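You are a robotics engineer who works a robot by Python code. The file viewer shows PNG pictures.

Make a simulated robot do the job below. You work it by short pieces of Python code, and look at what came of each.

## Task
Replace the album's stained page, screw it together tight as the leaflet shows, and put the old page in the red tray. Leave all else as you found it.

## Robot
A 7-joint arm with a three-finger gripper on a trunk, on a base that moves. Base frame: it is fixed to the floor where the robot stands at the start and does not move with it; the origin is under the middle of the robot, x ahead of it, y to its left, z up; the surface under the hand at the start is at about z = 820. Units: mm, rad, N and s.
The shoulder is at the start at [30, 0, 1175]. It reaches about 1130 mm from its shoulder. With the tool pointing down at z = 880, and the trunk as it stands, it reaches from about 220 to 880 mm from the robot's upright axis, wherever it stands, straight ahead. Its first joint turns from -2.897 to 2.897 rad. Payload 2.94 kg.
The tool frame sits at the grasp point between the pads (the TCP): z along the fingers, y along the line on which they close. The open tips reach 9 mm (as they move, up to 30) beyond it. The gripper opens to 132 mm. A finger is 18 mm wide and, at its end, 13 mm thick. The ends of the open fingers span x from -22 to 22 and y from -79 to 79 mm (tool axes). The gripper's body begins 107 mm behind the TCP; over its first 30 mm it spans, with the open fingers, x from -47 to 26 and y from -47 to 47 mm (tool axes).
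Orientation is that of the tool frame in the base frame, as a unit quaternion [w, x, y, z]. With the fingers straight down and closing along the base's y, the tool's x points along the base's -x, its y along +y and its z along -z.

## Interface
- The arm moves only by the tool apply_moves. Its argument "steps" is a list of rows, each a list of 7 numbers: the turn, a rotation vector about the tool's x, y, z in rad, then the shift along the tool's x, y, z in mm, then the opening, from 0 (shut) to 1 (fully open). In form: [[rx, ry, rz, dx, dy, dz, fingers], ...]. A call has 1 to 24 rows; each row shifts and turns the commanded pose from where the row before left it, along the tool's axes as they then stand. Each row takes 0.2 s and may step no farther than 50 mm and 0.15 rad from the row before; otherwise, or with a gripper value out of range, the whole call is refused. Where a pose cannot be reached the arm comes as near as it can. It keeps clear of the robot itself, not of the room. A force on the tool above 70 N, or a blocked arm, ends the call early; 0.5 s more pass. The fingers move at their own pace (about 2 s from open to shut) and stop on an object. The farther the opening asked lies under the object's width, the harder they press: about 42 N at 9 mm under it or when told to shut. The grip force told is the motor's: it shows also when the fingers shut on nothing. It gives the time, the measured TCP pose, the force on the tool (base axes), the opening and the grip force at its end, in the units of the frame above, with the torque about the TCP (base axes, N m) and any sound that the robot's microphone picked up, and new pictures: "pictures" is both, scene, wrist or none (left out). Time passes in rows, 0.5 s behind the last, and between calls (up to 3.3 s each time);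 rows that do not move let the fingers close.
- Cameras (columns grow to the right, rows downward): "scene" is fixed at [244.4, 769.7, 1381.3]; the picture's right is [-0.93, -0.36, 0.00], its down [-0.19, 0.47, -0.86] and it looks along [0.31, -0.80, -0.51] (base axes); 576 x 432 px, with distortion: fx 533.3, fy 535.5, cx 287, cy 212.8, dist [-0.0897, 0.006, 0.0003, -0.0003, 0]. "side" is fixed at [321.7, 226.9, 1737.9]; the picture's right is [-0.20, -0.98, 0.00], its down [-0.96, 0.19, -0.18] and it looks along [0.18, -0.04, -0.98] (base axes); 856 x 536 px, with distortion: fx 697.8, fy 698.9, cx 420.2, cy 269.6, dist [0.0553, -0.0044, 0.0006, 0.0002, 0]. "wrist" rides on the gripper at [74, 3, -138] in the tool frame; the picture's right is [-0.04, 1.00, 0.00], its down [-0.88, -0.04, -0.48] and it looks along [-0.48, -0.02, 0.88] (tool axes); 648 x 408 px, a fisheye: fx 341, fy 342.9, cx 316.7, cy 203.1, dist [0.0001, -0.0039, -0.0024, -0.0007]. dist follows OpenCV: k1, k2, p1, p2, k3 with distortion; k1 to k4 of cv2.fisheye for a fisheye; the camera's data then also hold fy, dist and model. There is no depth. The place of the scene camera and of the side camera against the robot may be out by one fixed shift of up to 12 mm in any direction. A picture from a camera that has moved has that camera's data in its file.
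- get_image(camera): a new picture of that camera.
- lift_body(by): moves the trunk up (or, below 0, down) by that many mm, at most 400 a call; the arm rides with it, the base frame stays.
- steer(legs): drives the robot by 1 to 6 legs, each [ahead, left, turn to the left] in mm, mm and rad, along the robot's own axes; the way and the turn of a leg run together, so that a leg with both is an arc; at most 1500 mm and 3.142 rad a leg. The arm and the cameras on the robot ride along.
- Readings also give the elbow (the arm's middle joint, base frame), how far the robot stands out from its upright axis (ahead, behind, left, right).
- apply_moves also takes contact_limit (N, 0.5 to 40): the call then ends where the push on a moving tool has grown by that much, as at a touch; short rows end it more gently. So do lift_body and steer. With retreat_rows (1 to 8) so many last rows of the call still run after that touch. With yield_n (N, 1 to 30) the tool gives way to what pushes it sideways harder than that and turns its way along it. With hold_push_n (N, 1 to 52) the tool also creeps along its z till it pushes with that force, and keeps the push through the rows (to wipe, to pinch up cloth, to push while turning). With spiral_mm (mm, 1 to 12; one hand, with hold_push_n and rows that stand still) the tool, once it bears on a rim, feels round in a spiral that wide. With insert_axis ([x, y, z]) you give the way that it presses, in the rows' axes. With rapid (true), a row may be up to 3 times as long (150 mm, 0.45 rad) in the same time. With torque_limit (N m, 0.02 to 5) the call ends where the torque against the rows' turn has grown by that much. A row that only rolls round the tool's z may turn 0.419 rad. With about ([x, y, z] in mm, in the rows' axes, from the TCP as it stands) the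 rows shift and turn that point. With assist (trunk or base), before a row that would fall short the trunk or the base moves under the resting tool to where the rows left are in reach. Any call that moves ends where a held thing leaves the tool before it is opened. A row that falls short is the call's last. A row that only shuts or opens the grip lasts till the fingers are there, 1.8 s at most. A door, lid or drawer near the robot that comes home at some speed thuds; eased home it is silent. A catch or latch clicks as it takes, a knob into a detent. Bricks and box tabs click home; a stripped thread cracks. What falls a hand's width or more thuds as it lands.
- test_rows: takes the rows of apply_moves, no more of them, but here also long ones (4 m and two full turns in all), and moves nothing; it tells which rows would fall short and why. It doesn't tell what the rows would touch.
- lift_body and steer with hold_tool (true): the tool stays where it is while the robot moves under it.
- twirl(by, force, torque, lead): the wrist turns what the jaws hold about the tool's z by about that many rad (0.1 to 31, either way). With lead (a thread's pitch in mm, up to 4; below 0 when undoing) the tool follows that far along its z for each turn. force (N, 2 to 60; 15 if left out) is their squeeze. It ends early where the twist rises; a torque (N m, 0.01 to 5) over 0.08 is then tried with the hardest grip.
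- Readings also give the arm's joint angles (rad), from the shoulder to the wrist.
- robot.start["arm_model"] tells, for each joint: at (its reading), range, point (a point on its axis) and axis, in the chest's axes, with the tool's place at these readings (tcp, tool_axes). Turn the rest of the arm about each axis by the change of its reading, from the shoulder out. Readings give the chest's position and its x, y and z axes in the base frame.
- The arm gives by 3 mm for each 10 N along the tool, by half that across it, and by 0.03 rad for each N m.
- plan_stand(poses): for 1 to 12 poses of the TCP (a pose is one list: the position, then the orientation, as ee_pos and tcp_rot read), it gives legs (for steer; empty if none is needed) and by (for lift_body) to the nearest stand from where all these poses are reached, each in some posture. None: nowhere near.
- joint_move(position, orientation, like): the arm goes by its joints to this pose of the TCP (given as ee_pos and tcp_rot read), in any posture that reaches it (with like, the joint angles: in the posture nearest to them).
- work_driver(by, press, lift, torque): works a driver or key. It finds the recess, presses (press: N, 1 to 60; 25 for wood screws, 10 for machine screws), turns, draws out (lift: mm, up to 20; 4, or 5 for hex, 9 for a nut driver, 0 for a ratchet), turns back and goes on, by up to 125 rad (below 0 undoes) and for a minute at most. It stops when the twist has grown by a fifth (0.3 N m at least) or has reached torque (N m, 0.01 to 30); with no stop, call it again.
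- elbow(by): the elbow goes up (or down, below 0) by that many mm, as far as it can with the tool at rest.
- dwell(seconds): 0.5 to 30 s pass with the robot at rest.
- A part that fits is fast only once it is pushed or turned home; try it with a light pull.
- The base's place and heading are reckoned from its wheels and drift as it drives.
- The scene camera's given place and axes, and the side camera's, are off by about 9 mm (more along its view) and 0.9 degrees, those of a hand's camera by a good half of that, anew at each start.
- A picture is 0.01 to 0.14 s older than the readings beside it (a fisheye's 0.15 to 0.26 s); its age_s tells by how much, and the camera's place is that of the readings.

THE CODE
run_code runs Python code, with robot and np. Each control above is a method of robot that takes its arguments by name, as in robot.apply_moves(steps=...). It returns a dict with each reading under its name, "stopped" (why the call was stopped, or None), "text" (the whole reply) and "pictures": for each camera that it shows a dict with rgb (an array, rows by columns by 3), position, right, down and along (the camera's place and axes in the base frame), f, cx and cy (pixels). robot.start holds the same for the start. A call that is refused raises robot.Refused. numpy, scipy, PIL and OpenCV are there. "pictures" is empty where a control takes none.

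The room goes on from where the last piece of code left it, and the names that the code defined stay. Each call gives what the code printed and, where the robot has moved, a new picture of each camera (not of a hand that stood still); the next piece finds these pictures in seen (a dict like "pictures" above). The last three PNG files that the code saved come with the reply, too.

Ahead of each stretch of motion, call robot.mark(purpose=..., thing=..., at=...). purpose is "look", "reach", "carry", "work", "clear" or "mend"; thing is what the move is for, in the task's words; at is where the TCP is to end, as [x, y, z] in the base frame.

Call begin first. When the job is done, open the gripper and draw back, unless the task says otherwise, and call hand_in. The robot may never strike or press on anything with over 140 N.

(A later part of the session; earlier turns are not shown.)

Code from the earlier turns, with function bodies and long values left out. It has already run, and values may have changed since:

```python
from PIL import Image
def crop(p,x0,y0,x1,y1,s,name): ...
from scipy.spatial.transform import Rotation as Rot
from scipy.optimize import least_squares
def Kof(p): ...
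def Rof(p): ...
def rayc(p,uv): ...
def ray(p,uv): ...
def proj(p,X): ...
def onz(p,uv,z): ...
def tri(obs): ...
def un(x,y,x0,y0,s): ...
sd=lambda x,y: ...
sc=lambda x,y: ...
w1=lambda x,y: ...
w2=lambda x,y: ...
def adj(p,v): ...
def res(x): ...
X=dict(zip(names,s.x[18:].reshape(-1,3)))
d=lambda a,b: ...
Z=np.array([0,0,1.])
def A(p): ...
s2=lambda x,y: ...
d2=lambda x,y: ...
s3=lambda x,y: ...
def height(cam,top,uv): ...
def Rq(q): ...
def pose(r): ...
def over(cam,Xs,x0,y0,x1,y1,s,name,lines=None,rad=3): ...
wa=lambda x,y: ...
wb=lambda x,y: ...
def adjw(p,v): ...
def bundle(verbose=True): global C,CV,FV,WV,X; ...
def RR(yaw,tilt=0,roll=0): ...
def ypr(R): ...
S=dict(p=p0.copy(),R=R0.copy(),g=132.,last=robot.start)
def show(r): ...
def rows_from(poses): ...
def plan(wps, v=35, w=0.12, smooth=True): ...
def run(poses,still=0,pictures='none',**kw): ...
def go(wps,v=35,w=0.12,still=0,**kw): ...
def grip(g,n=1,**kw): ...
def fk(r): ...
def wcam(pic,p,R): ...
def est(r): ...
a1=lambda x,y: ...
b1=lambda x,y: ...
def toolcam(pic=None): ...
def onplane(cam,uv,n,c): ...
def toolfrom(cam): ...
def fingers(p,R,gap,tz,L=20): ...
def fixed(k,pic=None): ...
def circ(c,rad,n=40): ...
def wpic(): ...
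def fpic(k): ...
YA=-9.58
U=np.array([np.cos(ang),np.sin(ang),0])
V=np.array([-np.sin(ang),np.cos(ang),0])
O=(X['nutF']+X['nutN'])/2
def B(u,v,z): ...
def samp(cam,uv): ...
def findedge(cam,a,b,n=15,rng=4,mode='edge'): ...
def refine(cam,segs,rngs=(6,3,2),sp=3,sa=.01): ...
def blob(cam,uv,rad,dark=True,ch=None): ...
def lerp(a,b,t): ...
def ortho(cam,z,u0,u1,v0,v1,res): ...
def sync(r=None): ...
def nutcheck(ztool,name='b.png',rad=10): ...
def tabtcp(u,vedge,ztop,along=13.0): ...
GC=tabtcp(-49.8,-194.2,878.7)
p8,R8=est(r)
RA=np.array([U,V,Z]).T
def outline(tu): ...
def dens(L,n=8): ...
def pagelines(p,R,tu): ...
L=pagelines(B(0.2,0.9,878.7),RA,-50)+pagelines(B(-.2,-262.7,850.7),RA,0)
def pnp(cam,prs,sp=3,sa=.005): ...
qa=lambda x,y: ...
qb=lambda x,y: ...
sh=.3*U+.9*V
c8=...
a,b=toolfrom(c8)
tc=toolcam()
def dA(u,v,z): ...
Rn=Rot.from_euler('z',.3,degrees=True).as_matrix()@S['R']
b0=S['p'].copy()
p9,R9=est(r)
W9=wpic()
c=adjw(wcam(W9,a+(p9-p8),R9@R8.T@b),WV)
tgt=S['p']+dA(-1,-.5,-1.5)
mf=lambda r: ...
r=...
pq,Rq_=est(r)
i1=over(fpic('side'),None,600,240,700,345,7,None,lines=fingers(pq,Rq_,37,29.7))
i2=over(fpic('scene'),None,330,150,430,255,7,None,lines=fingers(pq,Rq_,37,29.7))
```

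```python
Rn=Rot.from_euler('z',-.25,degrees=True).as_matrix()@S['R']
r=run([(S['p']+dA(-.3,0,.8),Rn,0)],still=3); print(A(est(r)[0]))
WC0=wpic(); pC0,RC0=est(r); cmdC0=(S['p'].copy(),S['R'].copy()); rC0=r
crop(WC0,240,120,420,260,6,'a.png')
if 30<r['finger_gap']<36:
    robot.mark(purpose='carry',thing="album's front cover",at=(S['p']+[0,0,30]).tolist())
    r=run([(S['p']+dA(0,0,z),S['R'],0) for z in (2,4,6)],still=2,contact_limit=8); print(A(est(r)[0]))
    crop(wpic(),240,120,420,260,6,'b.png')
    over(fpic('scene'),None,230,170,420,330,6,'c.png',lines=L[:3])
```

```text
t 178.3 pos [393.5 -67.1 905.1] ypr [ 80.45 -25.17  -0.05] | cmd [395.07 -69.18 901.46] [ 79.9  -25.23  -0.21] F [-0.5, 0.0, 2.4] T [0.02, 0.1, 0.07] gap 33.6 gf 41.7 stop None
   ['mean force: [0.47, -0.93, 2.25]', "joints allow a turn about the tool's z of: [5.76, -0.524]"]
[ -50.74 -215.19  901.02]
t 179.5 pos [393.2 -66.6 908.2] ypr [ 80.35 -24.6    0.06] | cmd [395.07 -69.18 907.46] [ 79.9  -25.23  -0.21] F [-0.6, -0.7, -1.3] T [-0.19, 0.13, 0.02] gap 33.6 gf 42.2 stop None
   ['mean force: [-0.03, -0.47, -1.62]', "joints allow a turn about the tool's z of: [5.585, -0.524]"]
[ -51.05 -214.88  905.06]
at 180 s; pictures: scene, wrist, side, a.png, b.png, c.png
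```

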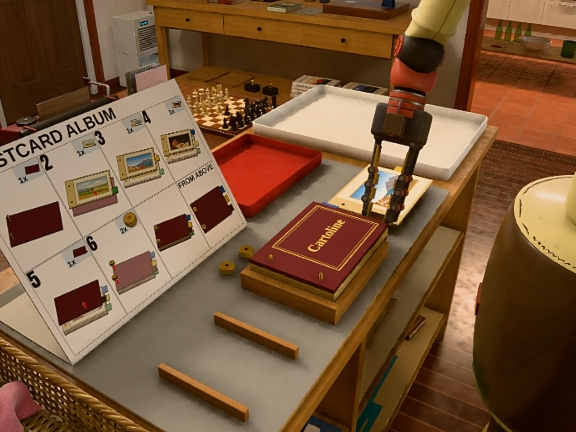

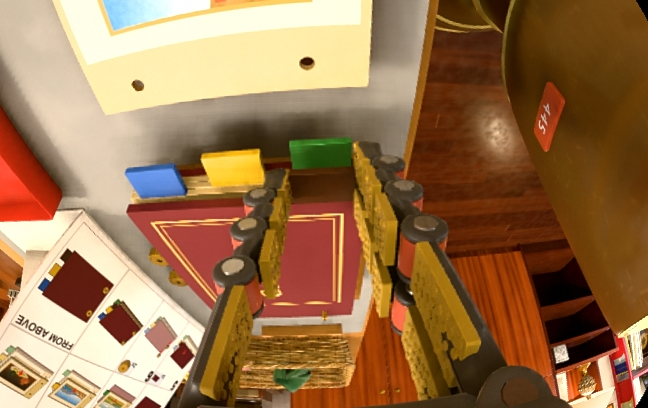

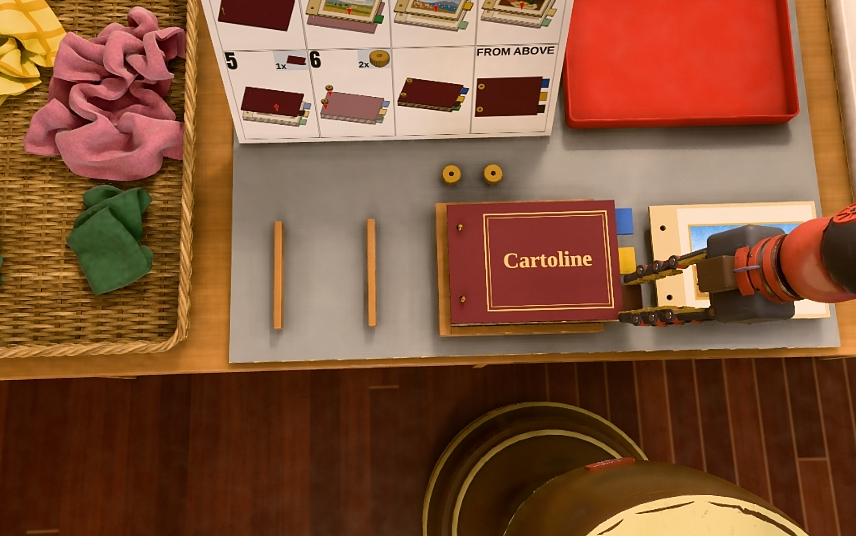

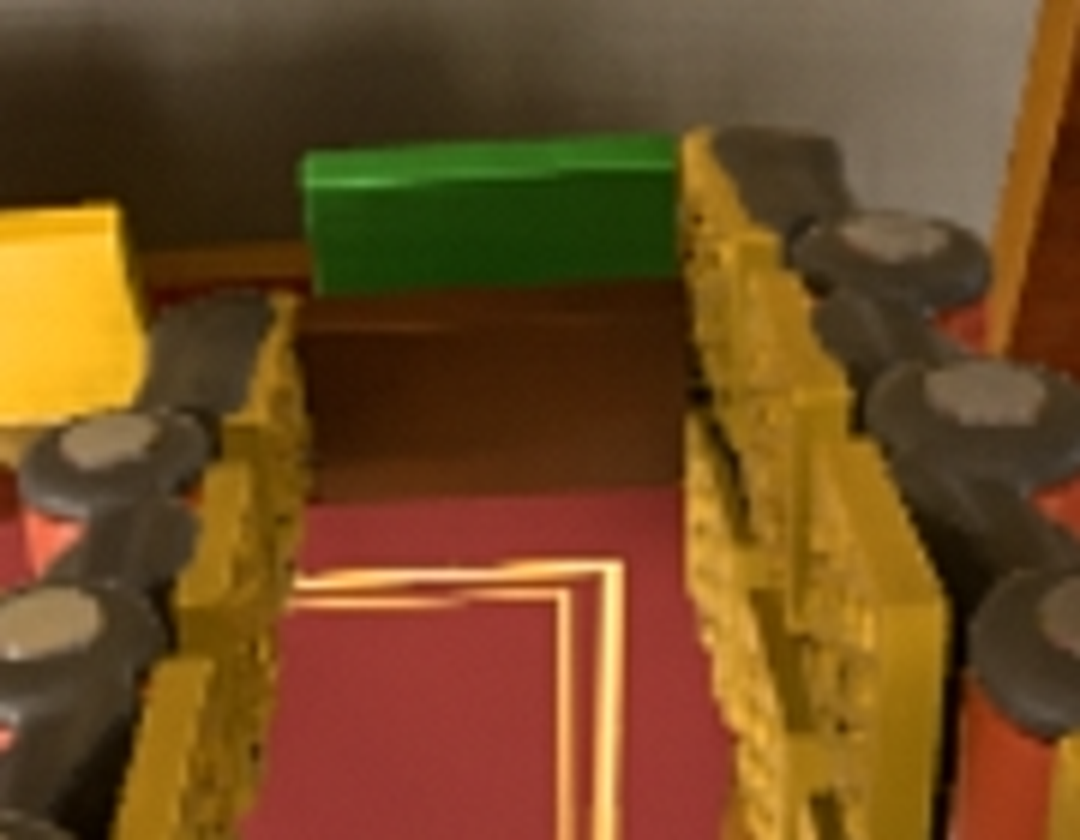

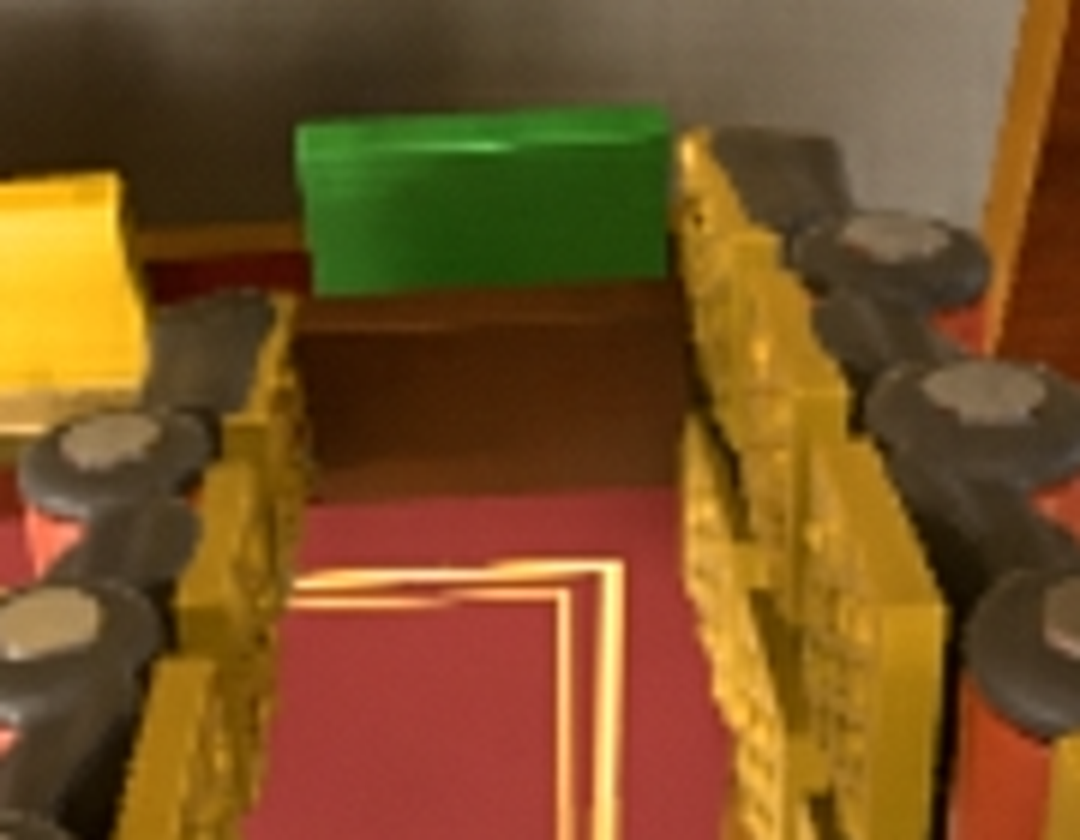

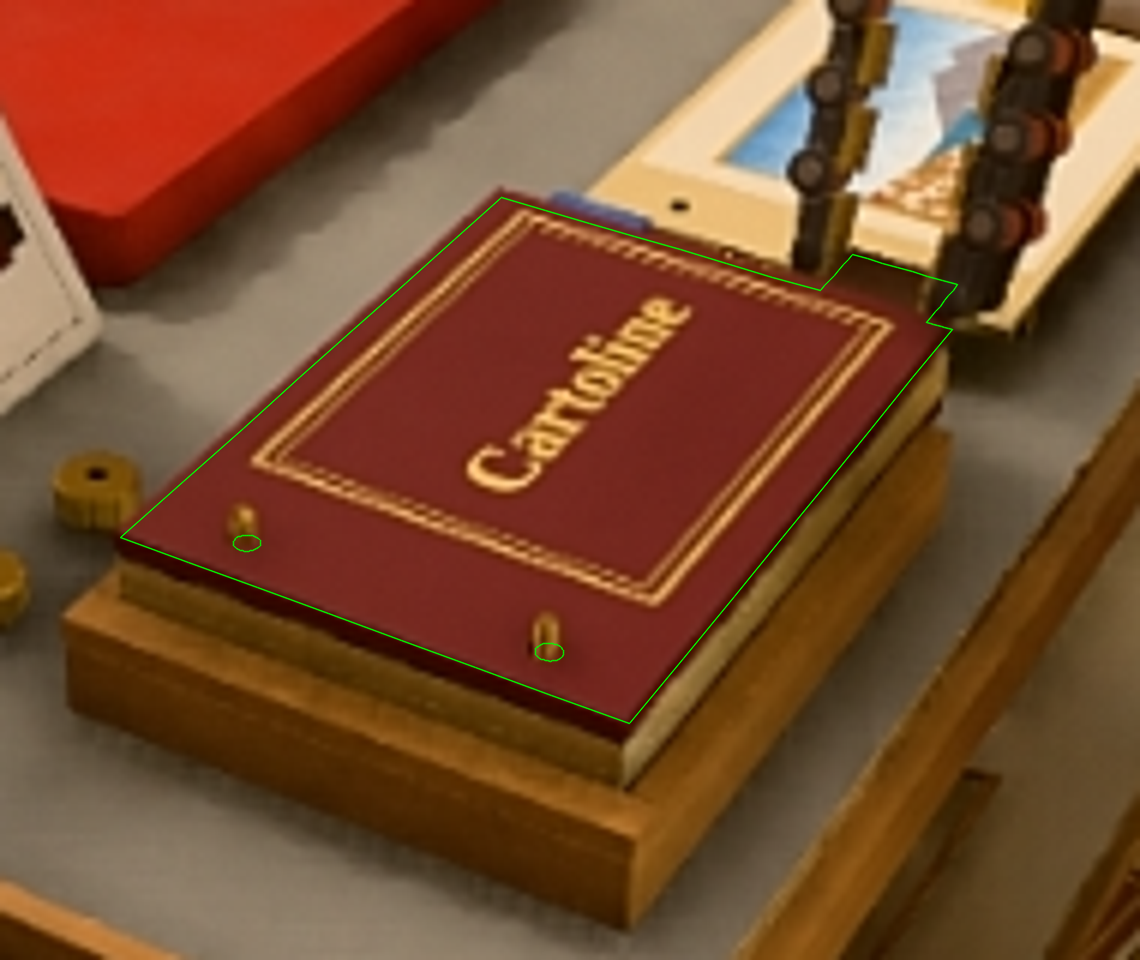

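```python
def rotw(axis,deg): return Rot.from_rotvec(np.array(axis)*np.radians(deg)).as_matrix()
Rn=rotw(U,.5)@S['R']
r=run([(S['p']+dA(0,0,z),Rn,0) for z in (2,5,8,11,14,17,20)],still=2,contact_limit=4); print(A(est(r)[0]))
WC1=wpic()
a_=WC0['rgb'][120:360,100:420]; b_=WC1['rgb'][120:360,100:420]
Image.fromarray(np.hstack([a_,b_])).resize((1600,600),Image.LANCZOS).save('a.png')
over(fpic('scene'),None,230,170,420,330,6,'c.png',lines=pagelines(B(0.2,0.9,878.7+23),RA,-50));
```

```text
t 181.7 pos [393.1 -66.9 927.7] ypr [ 80.32 -25.09   0.17] | cmd [395.07 -69.18 927.46] [ 79.91 -25.73  -0.21] F [0.2, -0.8, -2.1] T [-0.31, 0.15, -0.04] gap 33.6 gf 42.1 stop None
   ['mean force: [-0.68, -1.81, -1.56]', "joints allow a turn about the tool's z of: [5.585, -0.698]"]
[ -51.26 -214.42  924.89]
at 182 s; pictures: scene, wrist, side, a.png, c.png
```

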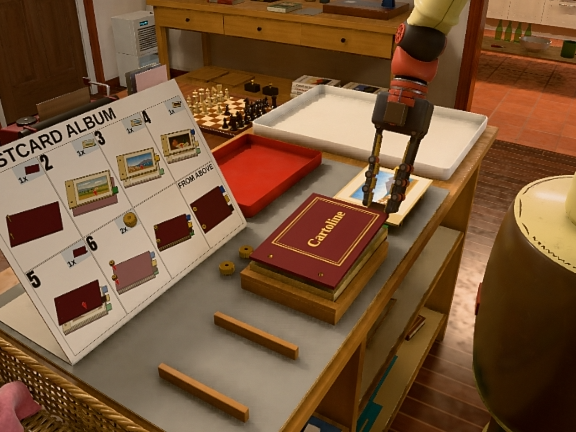

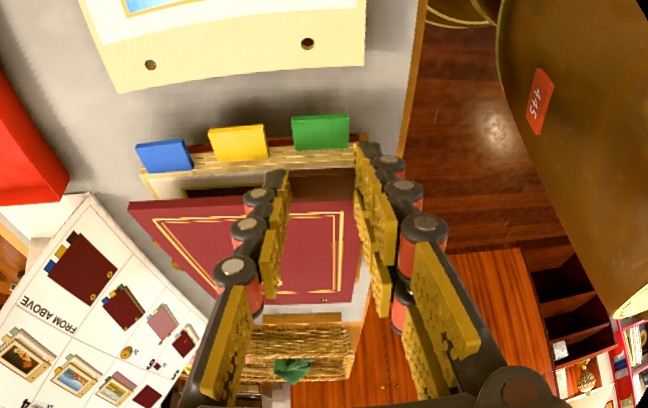

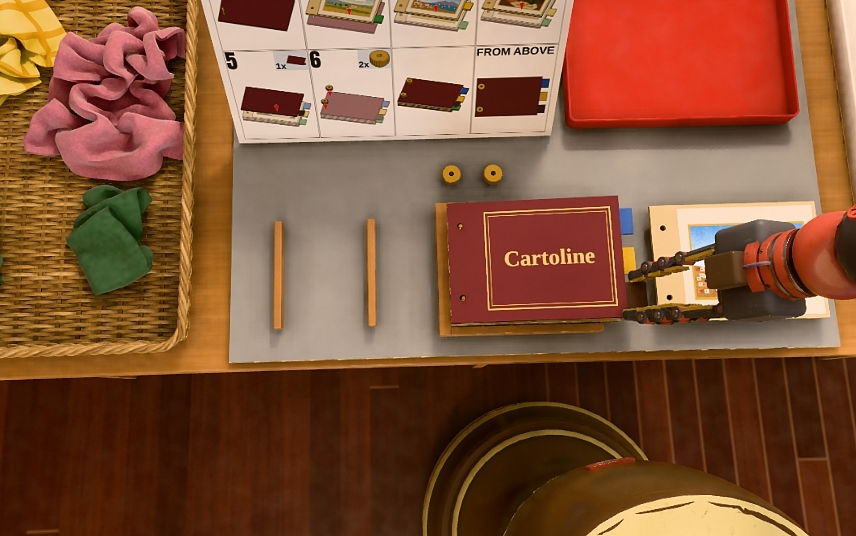

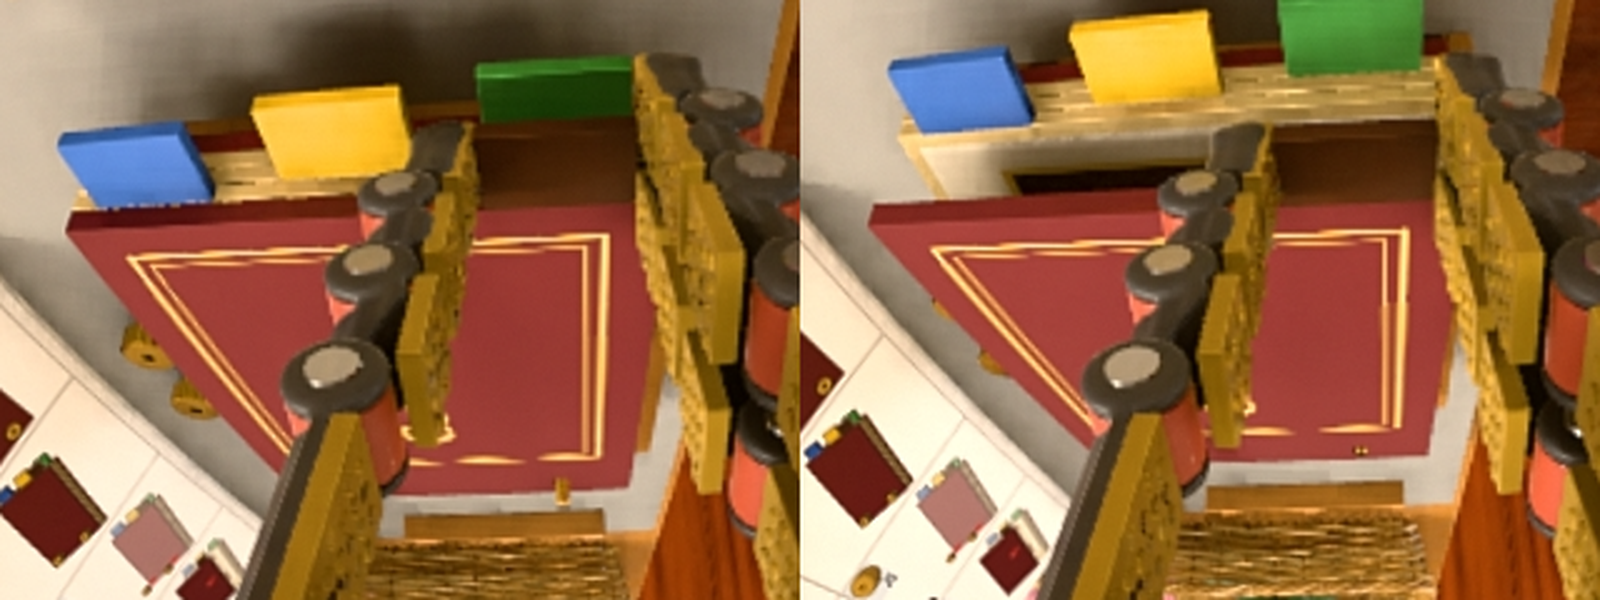

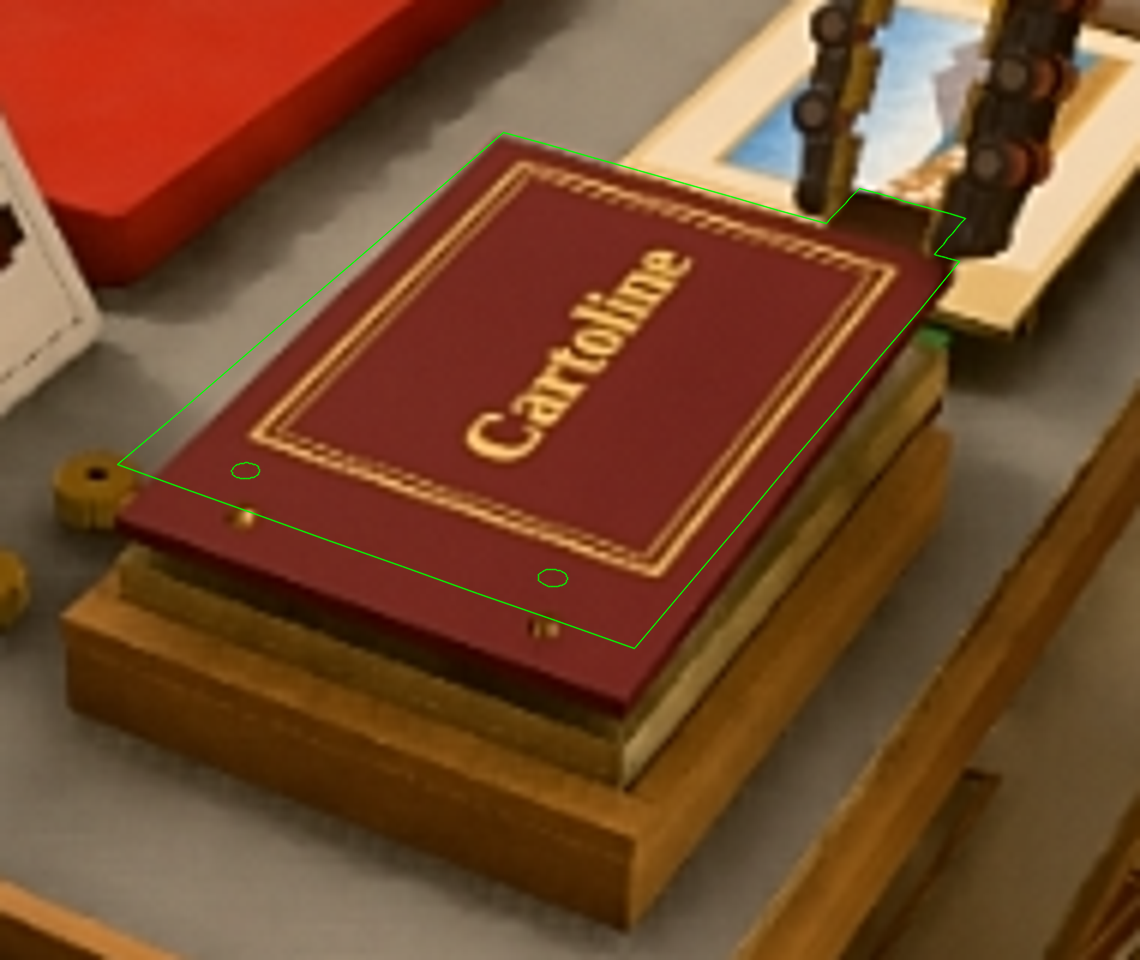

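```python
def about(pt_tool,Rn,shift):
    c=S['p']+S['R']@np.array(pt_tool,float); return c+shift-Rn@np.array(pt_tool,float)
TAB=[0,0,27]
ps=[(S['p']+dA(0,-.6,0),S['R'],0)]
for f in np.linspace(0,1,7)[1:]:
    Rn=rotw(U,4.3*f)@S['R']; ps.append((about(TAB,Rn,dA(0,-.6-.5*min(1,1.6*f),5*f)),Rn,0))
r=run(ps,still=2,contact_limit=4); print(A(est(r)[0]))
WC2=wpic()
def cmp(a,b,name='a.png'): Image.fromarray(np.hstack([a['rgb'][120:360,100:420],b['rgb'][120:360,100:420]])).resize((1600,600),Image.LANCZOS).save(name)
cmp(WC1,WC2)
over(fpic('scene'),None,230,170,420,330,6,'c.png',lines=pagelines(B(0.2,0.9,878.7+28),RA,-50));
```

```text
t 183.8 pos [392.2 -69.6 933.5] ypr [ 80.36 -29.59  -0.03] | cmd [394.59 -72.03 931.51] [ 79.92 -30.03  -0.25] F [-0.4, -0.3, -1.5] T [-0.16, 0.1, 0.0] gap 33.6 gf 41.9 stop None
   ['mean force: [-0.26, -0.06, -1.47]', "joints allow a turn about the tool's z of: [5.585, -0.524]"]
[ -50.87 -217.75  929.66]
at 184 s; pictures: scene, wrist, side, a.png, c.png
```

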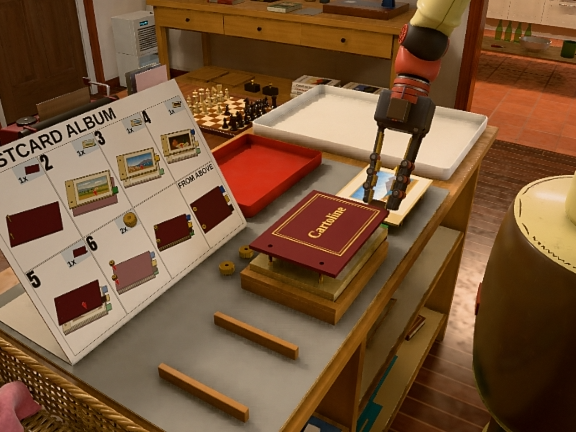

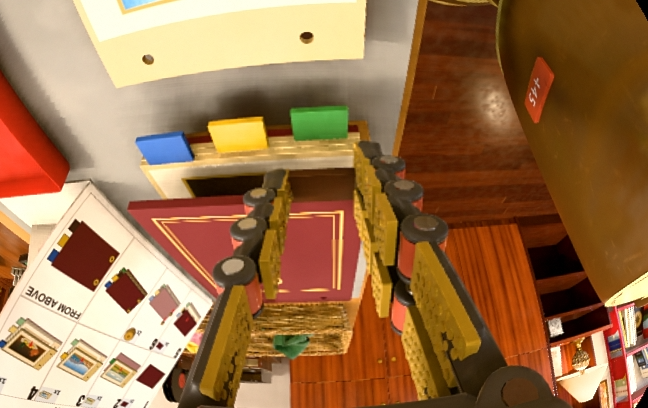

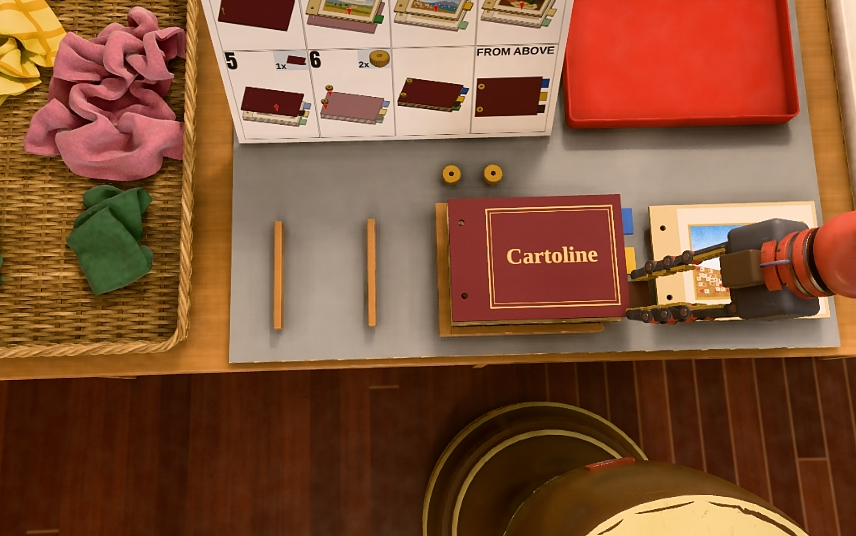

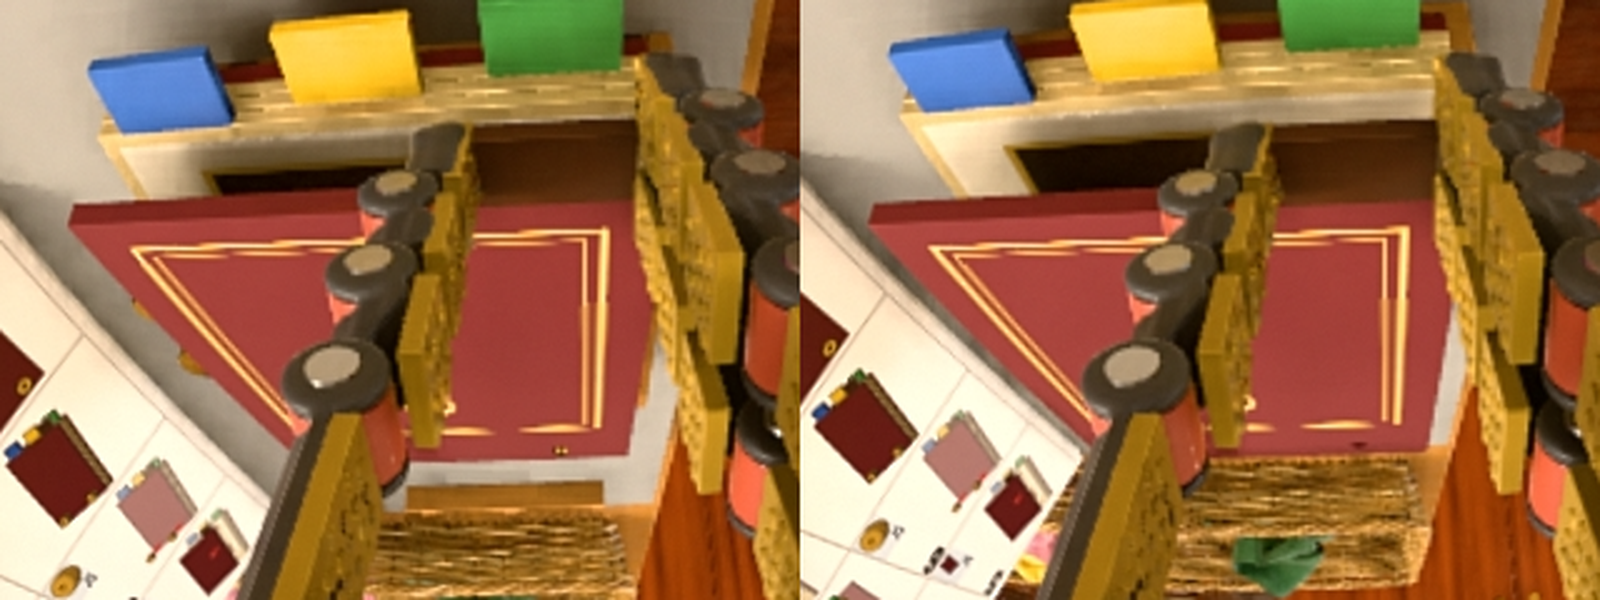

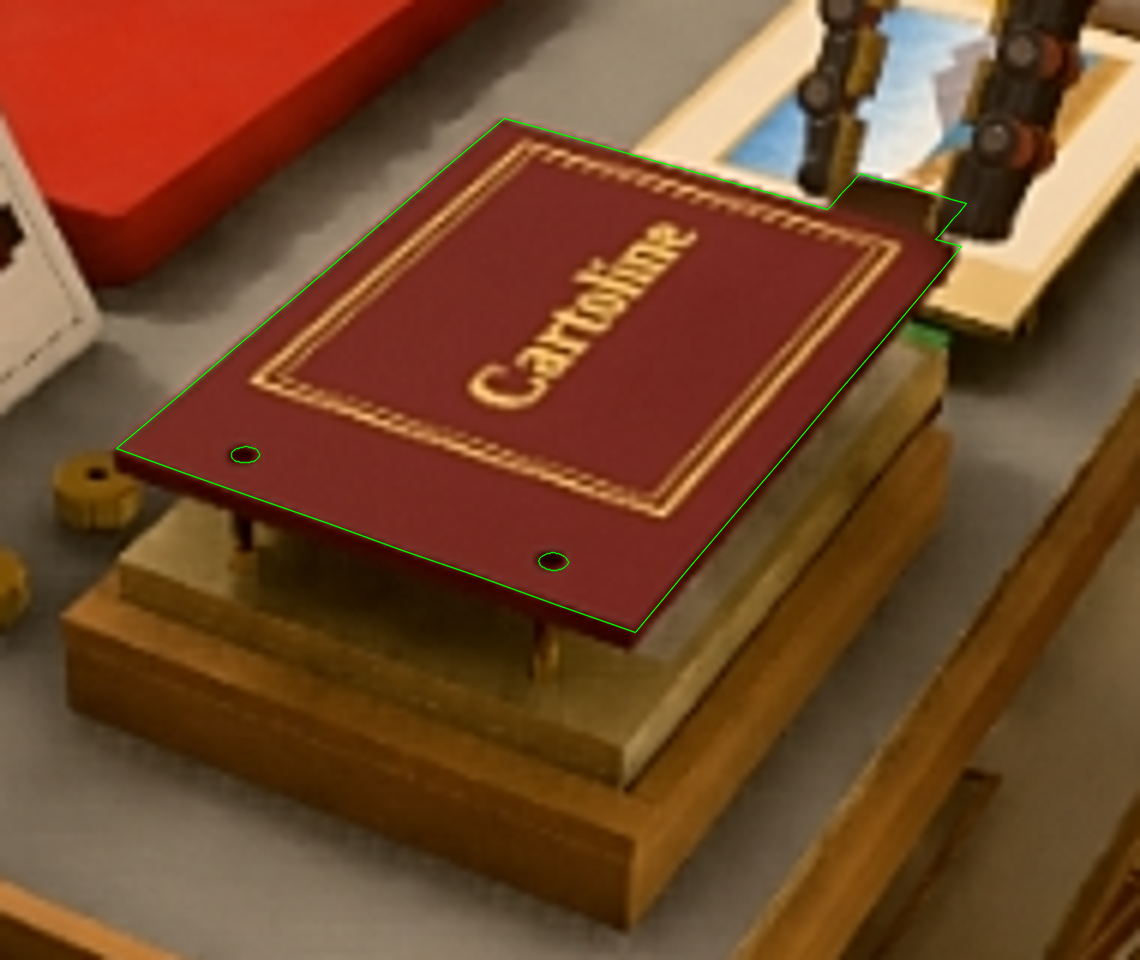

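```python
REF_C=dict(side=fpic('side'),scene=fpic('scene'),wrist=WC2,r=r)
b0=S['p'].copy(); dz=851.3-906.7
wps=[(b0+dA(0,25,20),None,0,14),(b0+dA(0,240,20),None,0,30),(b0+dA(0,278,0),None,0,20),(b0+dA(0,283,dz+14),None,0,14)]
t=robot.test_rows(steps=rows_from(plan(wps)))['text']; print(t); assert 'every row' in t
robot.mark(purpose='carry',thing="album's front cover",at=(b0+dA(0,283,dz)).tolist())
r=go(wps); print(A(est(r)[0]))
WC3=wpic(); cmp(WC2,WC3)
over(fpic('scene'),None,100,220,360,432,4.5,'c.png',lines=pagelines(B(0.2,283.5,851.3+14),RA,-50));
```

```text
every row is in reach
t 188.3 pos [439.8 209.2 891.4] ypr [ 80.34 -29.67   0.04] | cmd [441.68 207.03 890.11] [ 79.92 -30.03  -0.25] F [-0.2, 0.0, -1.2] T [-0.13, 0.08, -0.02] gap 33.6 gf 42.2 stop None
   ["joints allow a turn about the tool's z of: [5.76, -1.047]"]
[-48.09  63.18 889.77]
at 188 s; pictures: scene, wrist, side, a.png, c.png
```

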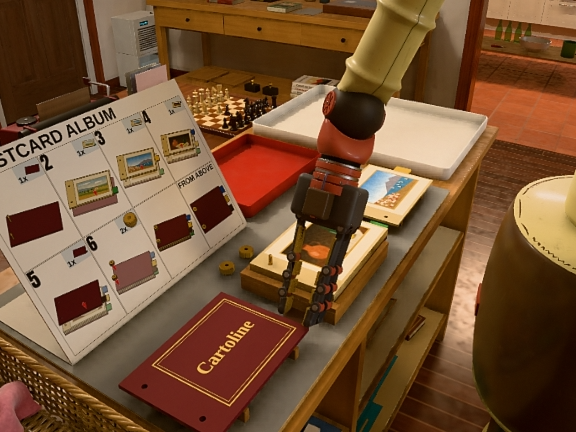

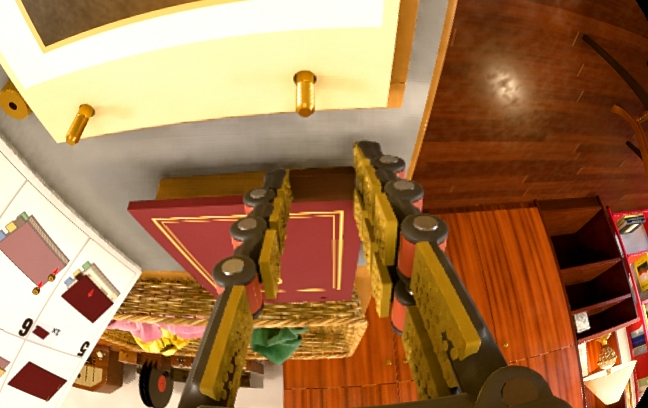

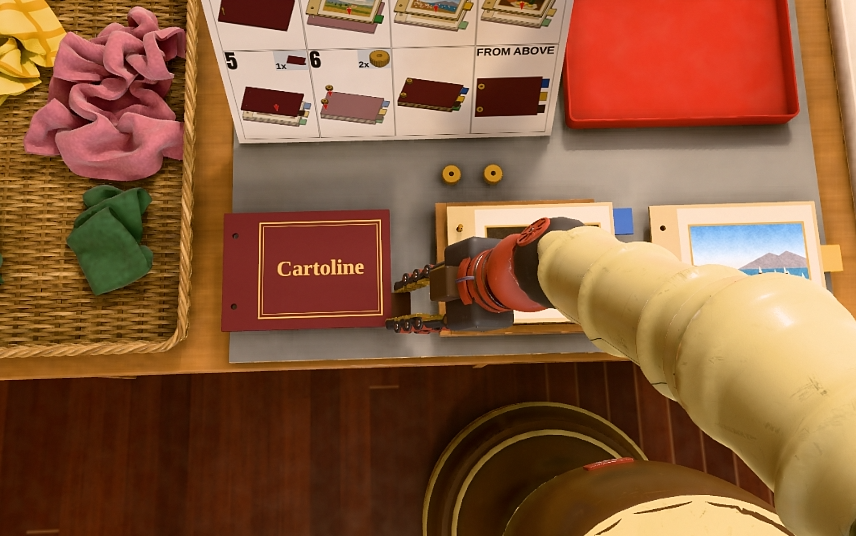

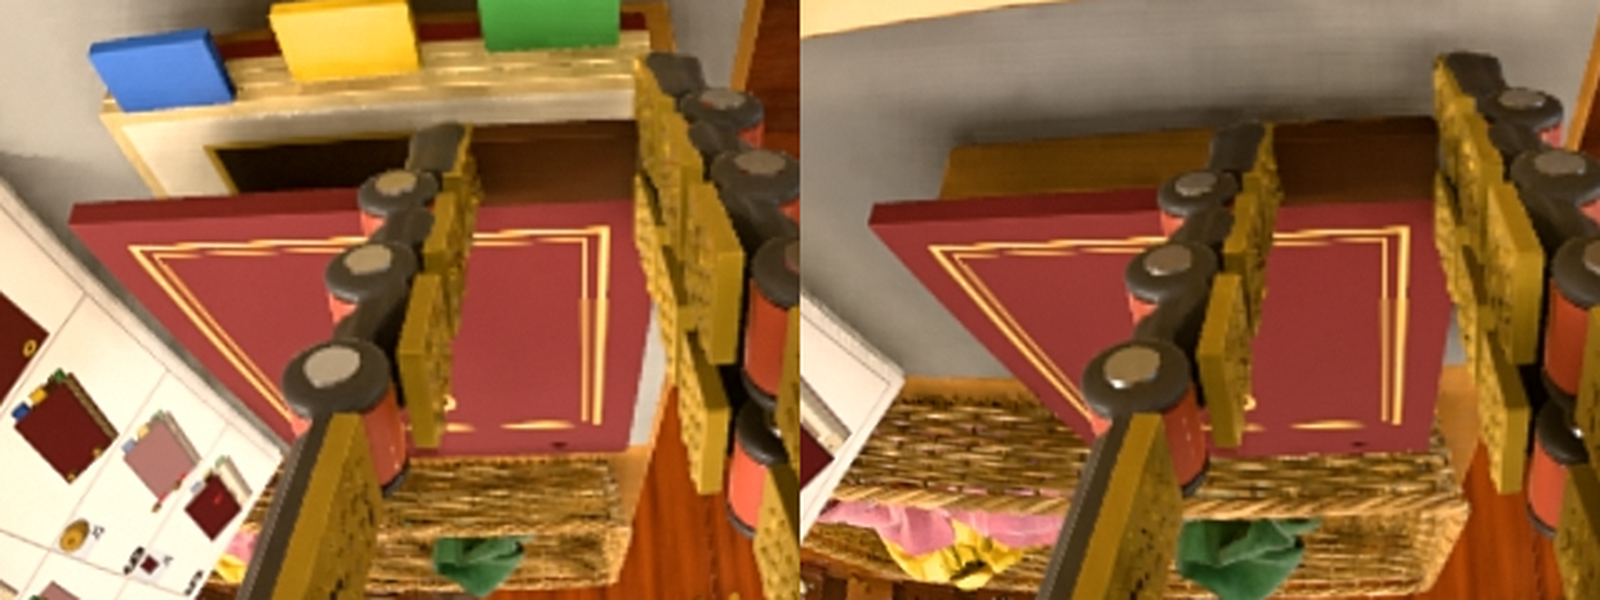

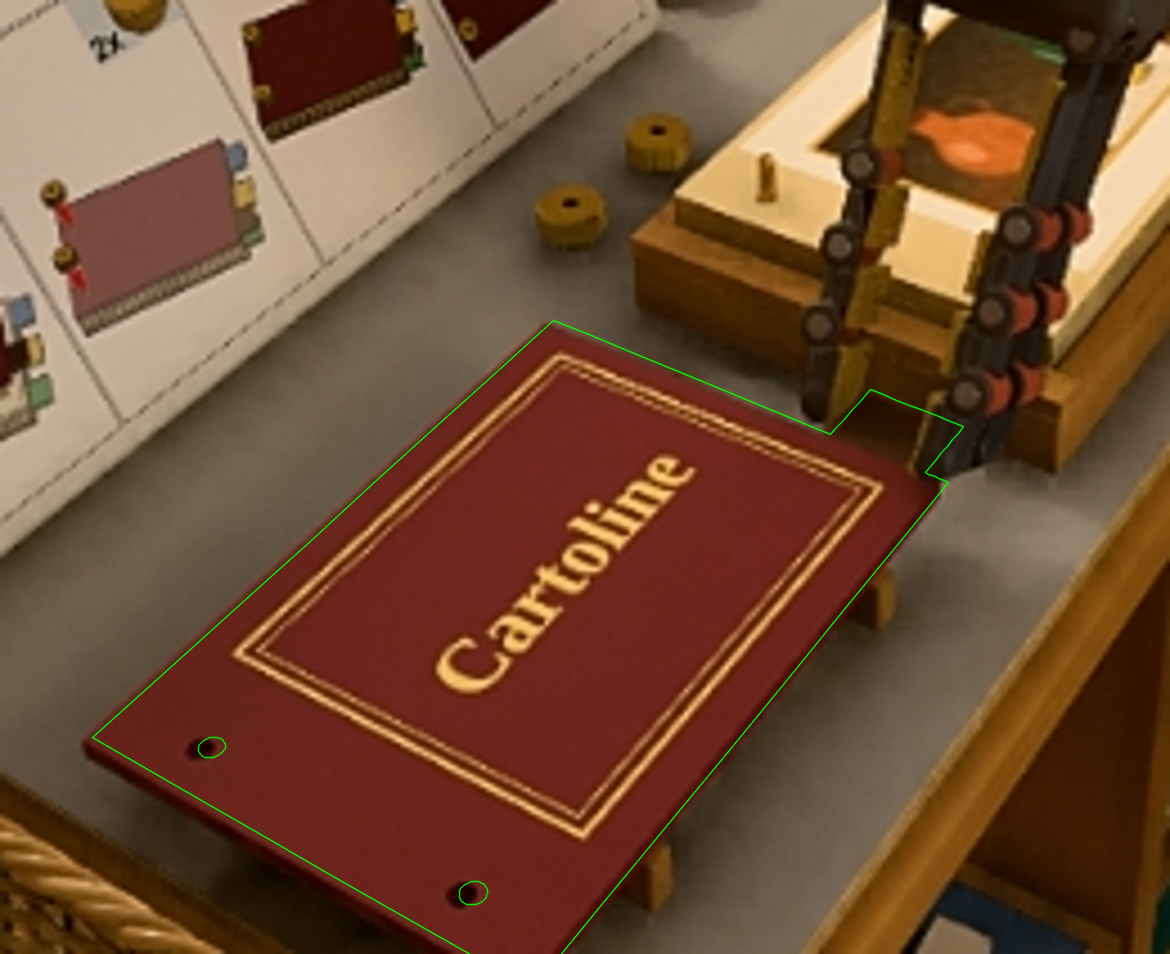

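```python
pC3=est(r); rC3=r
r=run([(S['p']+dA(0,0,-z),S['R'],0) for z in (4,8,11,12.5,14,15.5,17,18.5)],contact_limit=2.2); print(A(est(r)[0]))
crop(WC3,40,40,420,170,4,'b.png')
cmp(WC3,wpic())
over(fpic('scene'),None,100,220,360,432,4.5,'c.png',lines=pagelines(B(1.5,285,851.3),RA,-50));
```

```text
t 190.1 pos [438.6 210.8 878.2] ypr [ 80.25 -29.9    0.34] | cmd [438.6 210.8 878.2] [ 80.25 -29.9    0.34] F [0.4, -0.6, 1.0] T [-0.14, -0.1, -0.09] gap 34.0 gf 42.0 stop stopped in row 7: the force on the tool changed by as much as was asked; the commanded pose now lies on the row's line, as far along as the tool got
   ["joints allow a turn about the tool's z of: [5.76, -1.047]", "stopped in row 7: the force on the tool changed by as much as was asked; the commanded pose now lies on the row's line, as far along as the tool got"]
[-51.32  64.84 876.31]
at 190 s; pictures: scene, wrist, side, b.png, a.png, c.png
```

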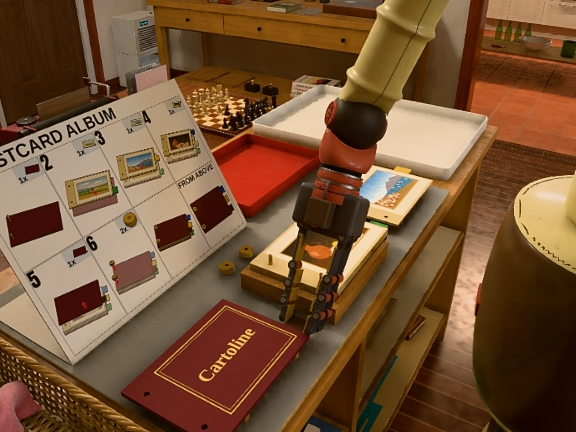

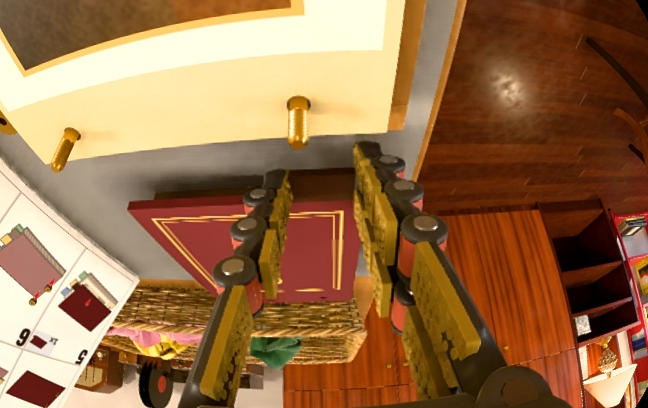

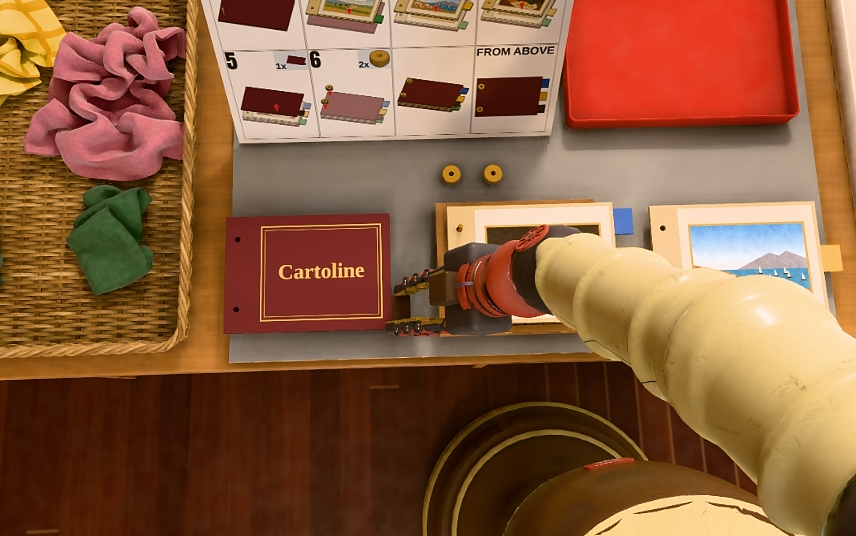

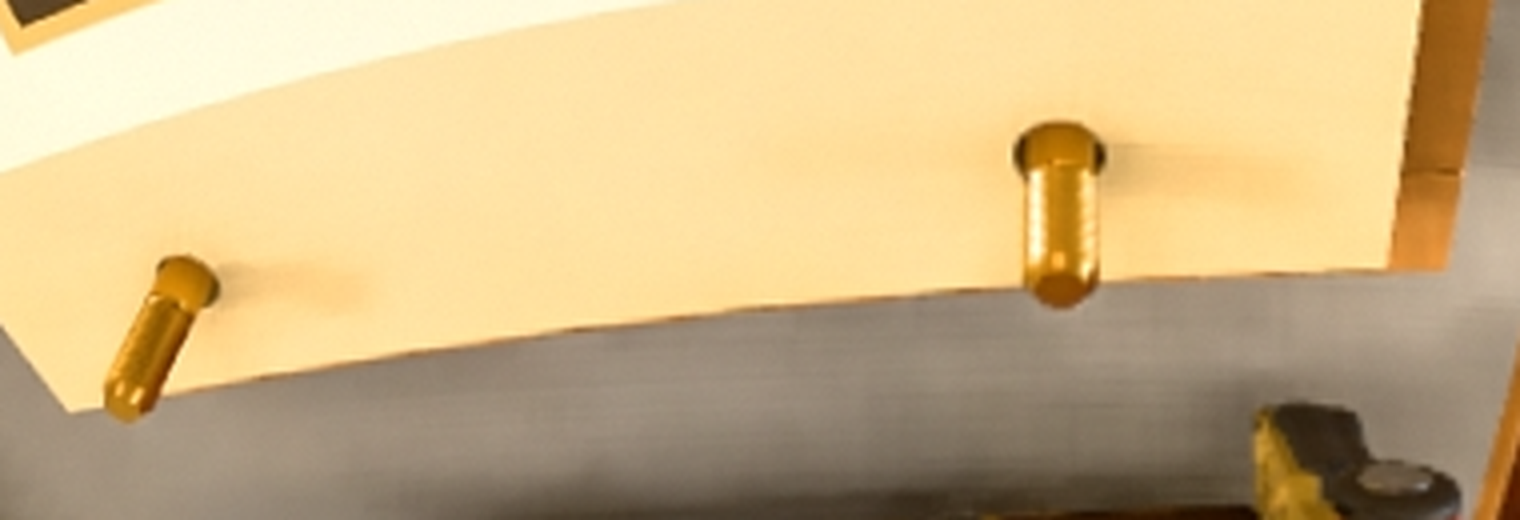

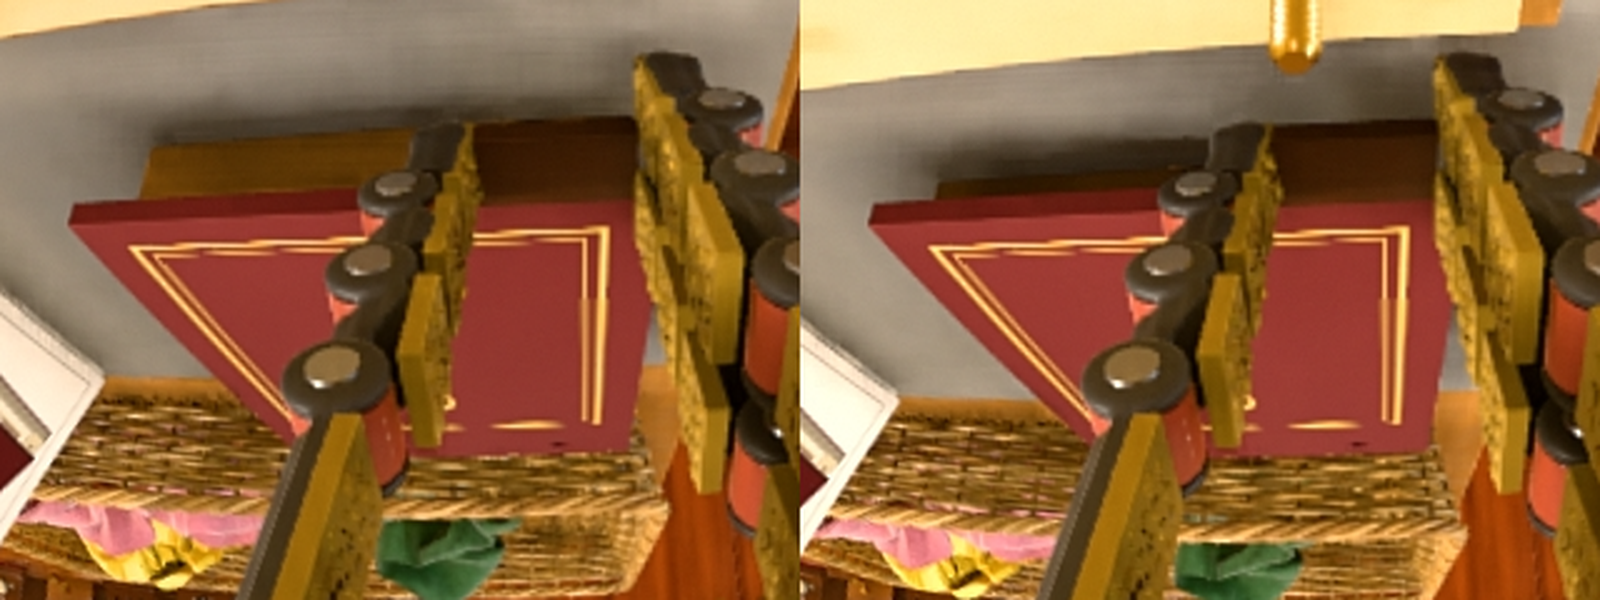

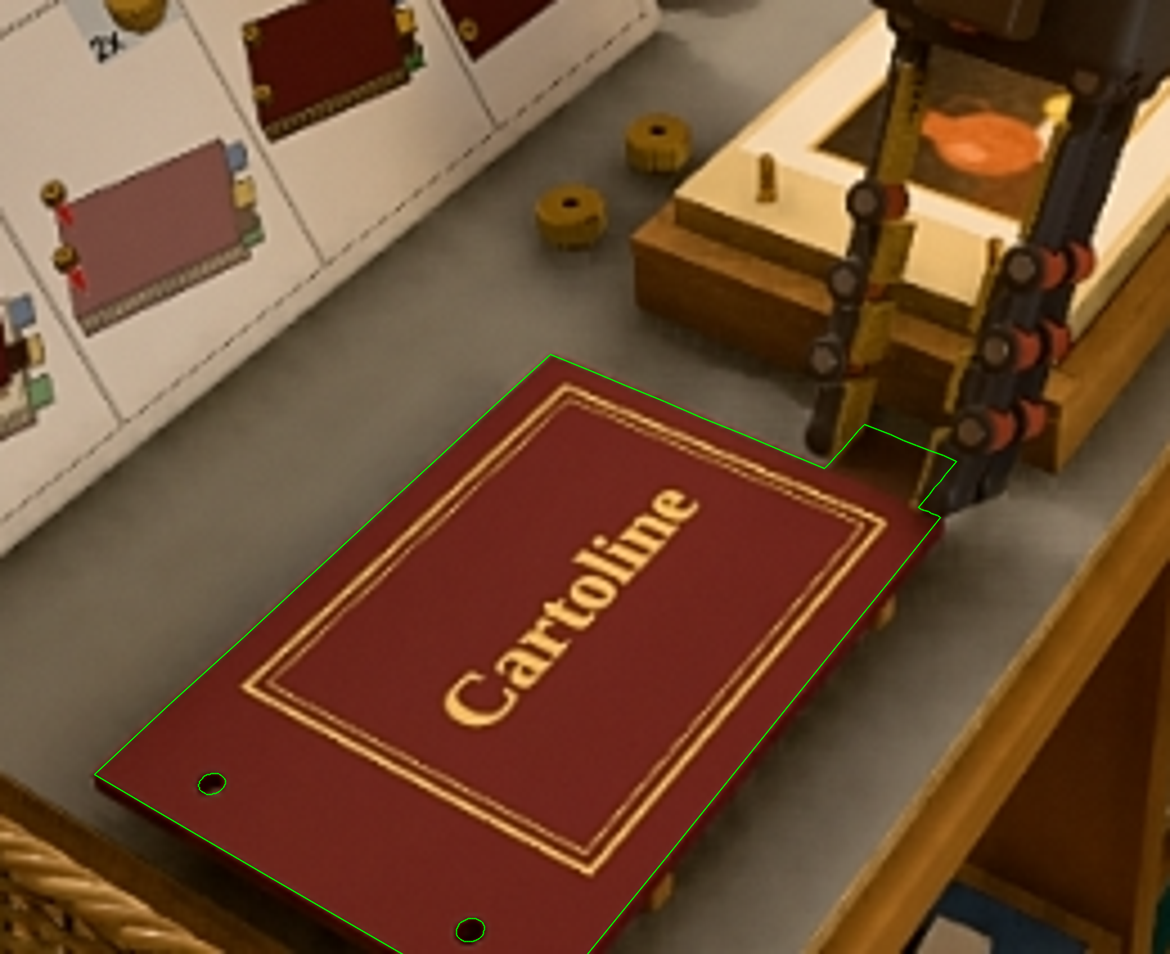

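```python
COVER_PARK=(np.array(r['ee_pos']),Rq(r['tcp_rot']))
S['g']=0
print(A(np.array(rC0['ee_pos'])))
GB=B(49.3,-216.4,898.1); RP=RR(YA+90,-25)
b0=S['p'].copy()
wps=[(b0+dA(0,-4,22),None,41,12),(b0+dA(5,-15,65),None,41,30),(B(0,-60,955),RR(YA+90,-27),37.3),(GB+[0,0,40],RP,37.3),(GB+[0,0,14],RP,37.3,13)]
t=robot.test_rows(steps=rows_from(plan(wps)))['text']; print(t); assert 'every row' in t
robot.mark(purpose='clear',thing="album's front cover",at=(b0+dA(5,-15,65)).tolist())
grip(41)
robot.mark(purpose='reach',thing='blue-tab page, by its tab',at=GB.tolist())
r=go(wps); print(A(est(r)[0]),A(np.array(r['ee_pos'])))
WB=wpic(); pe,Re=pose(r)
c=adjw(wcam(WB,pe+dA(0,-4,-2),Re),WV)
LB=pagelines(B(0.2,0.5,871.7),RA,50)+pagelines(B(-.2,-262.7,850.7),RA,0)
over(c,None,230,30,560,330,4,'a.png',lines=LB);
```

```text
[ -50.19 -216.2   905.1 ]
every row is in reach
t 191.1 pos [438.9 210.6 878. ] ypr [ 80.34 -30.03   0.01] | cmd [438.6 210.8 878.2] [ 80.25 -29.9    0.34] F [-0.2, 0.6, -0.4] T [-0.02, 0.03, 0.03] gap 41.1 gf 0.0 stop None
   ['mean force: [0.16, 0.03, -0.01]', "joints allow a turn about the tool's z of: [5.76, -1.047]"]
t 195.4 pos [492.4 -86.2 911.5] ypr [ 80.59 -25.05  -0.26] | cmd [491.57 -83.85 912.1 ] [ 80.42 -25.     0.  ] F [0.4, 0.6, -0.6] T [0.01, -0.01, 0.02] gap 37.4 gf 0.0 stop None
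   ["joints allow a turn about the tool's z of: [5.411, -0.698]"]
[  51.09 -218.01  908.67] [  50.51 -218.57  911.5 ]
at 195 s; pictures: scene, wrist, side, a.png
```

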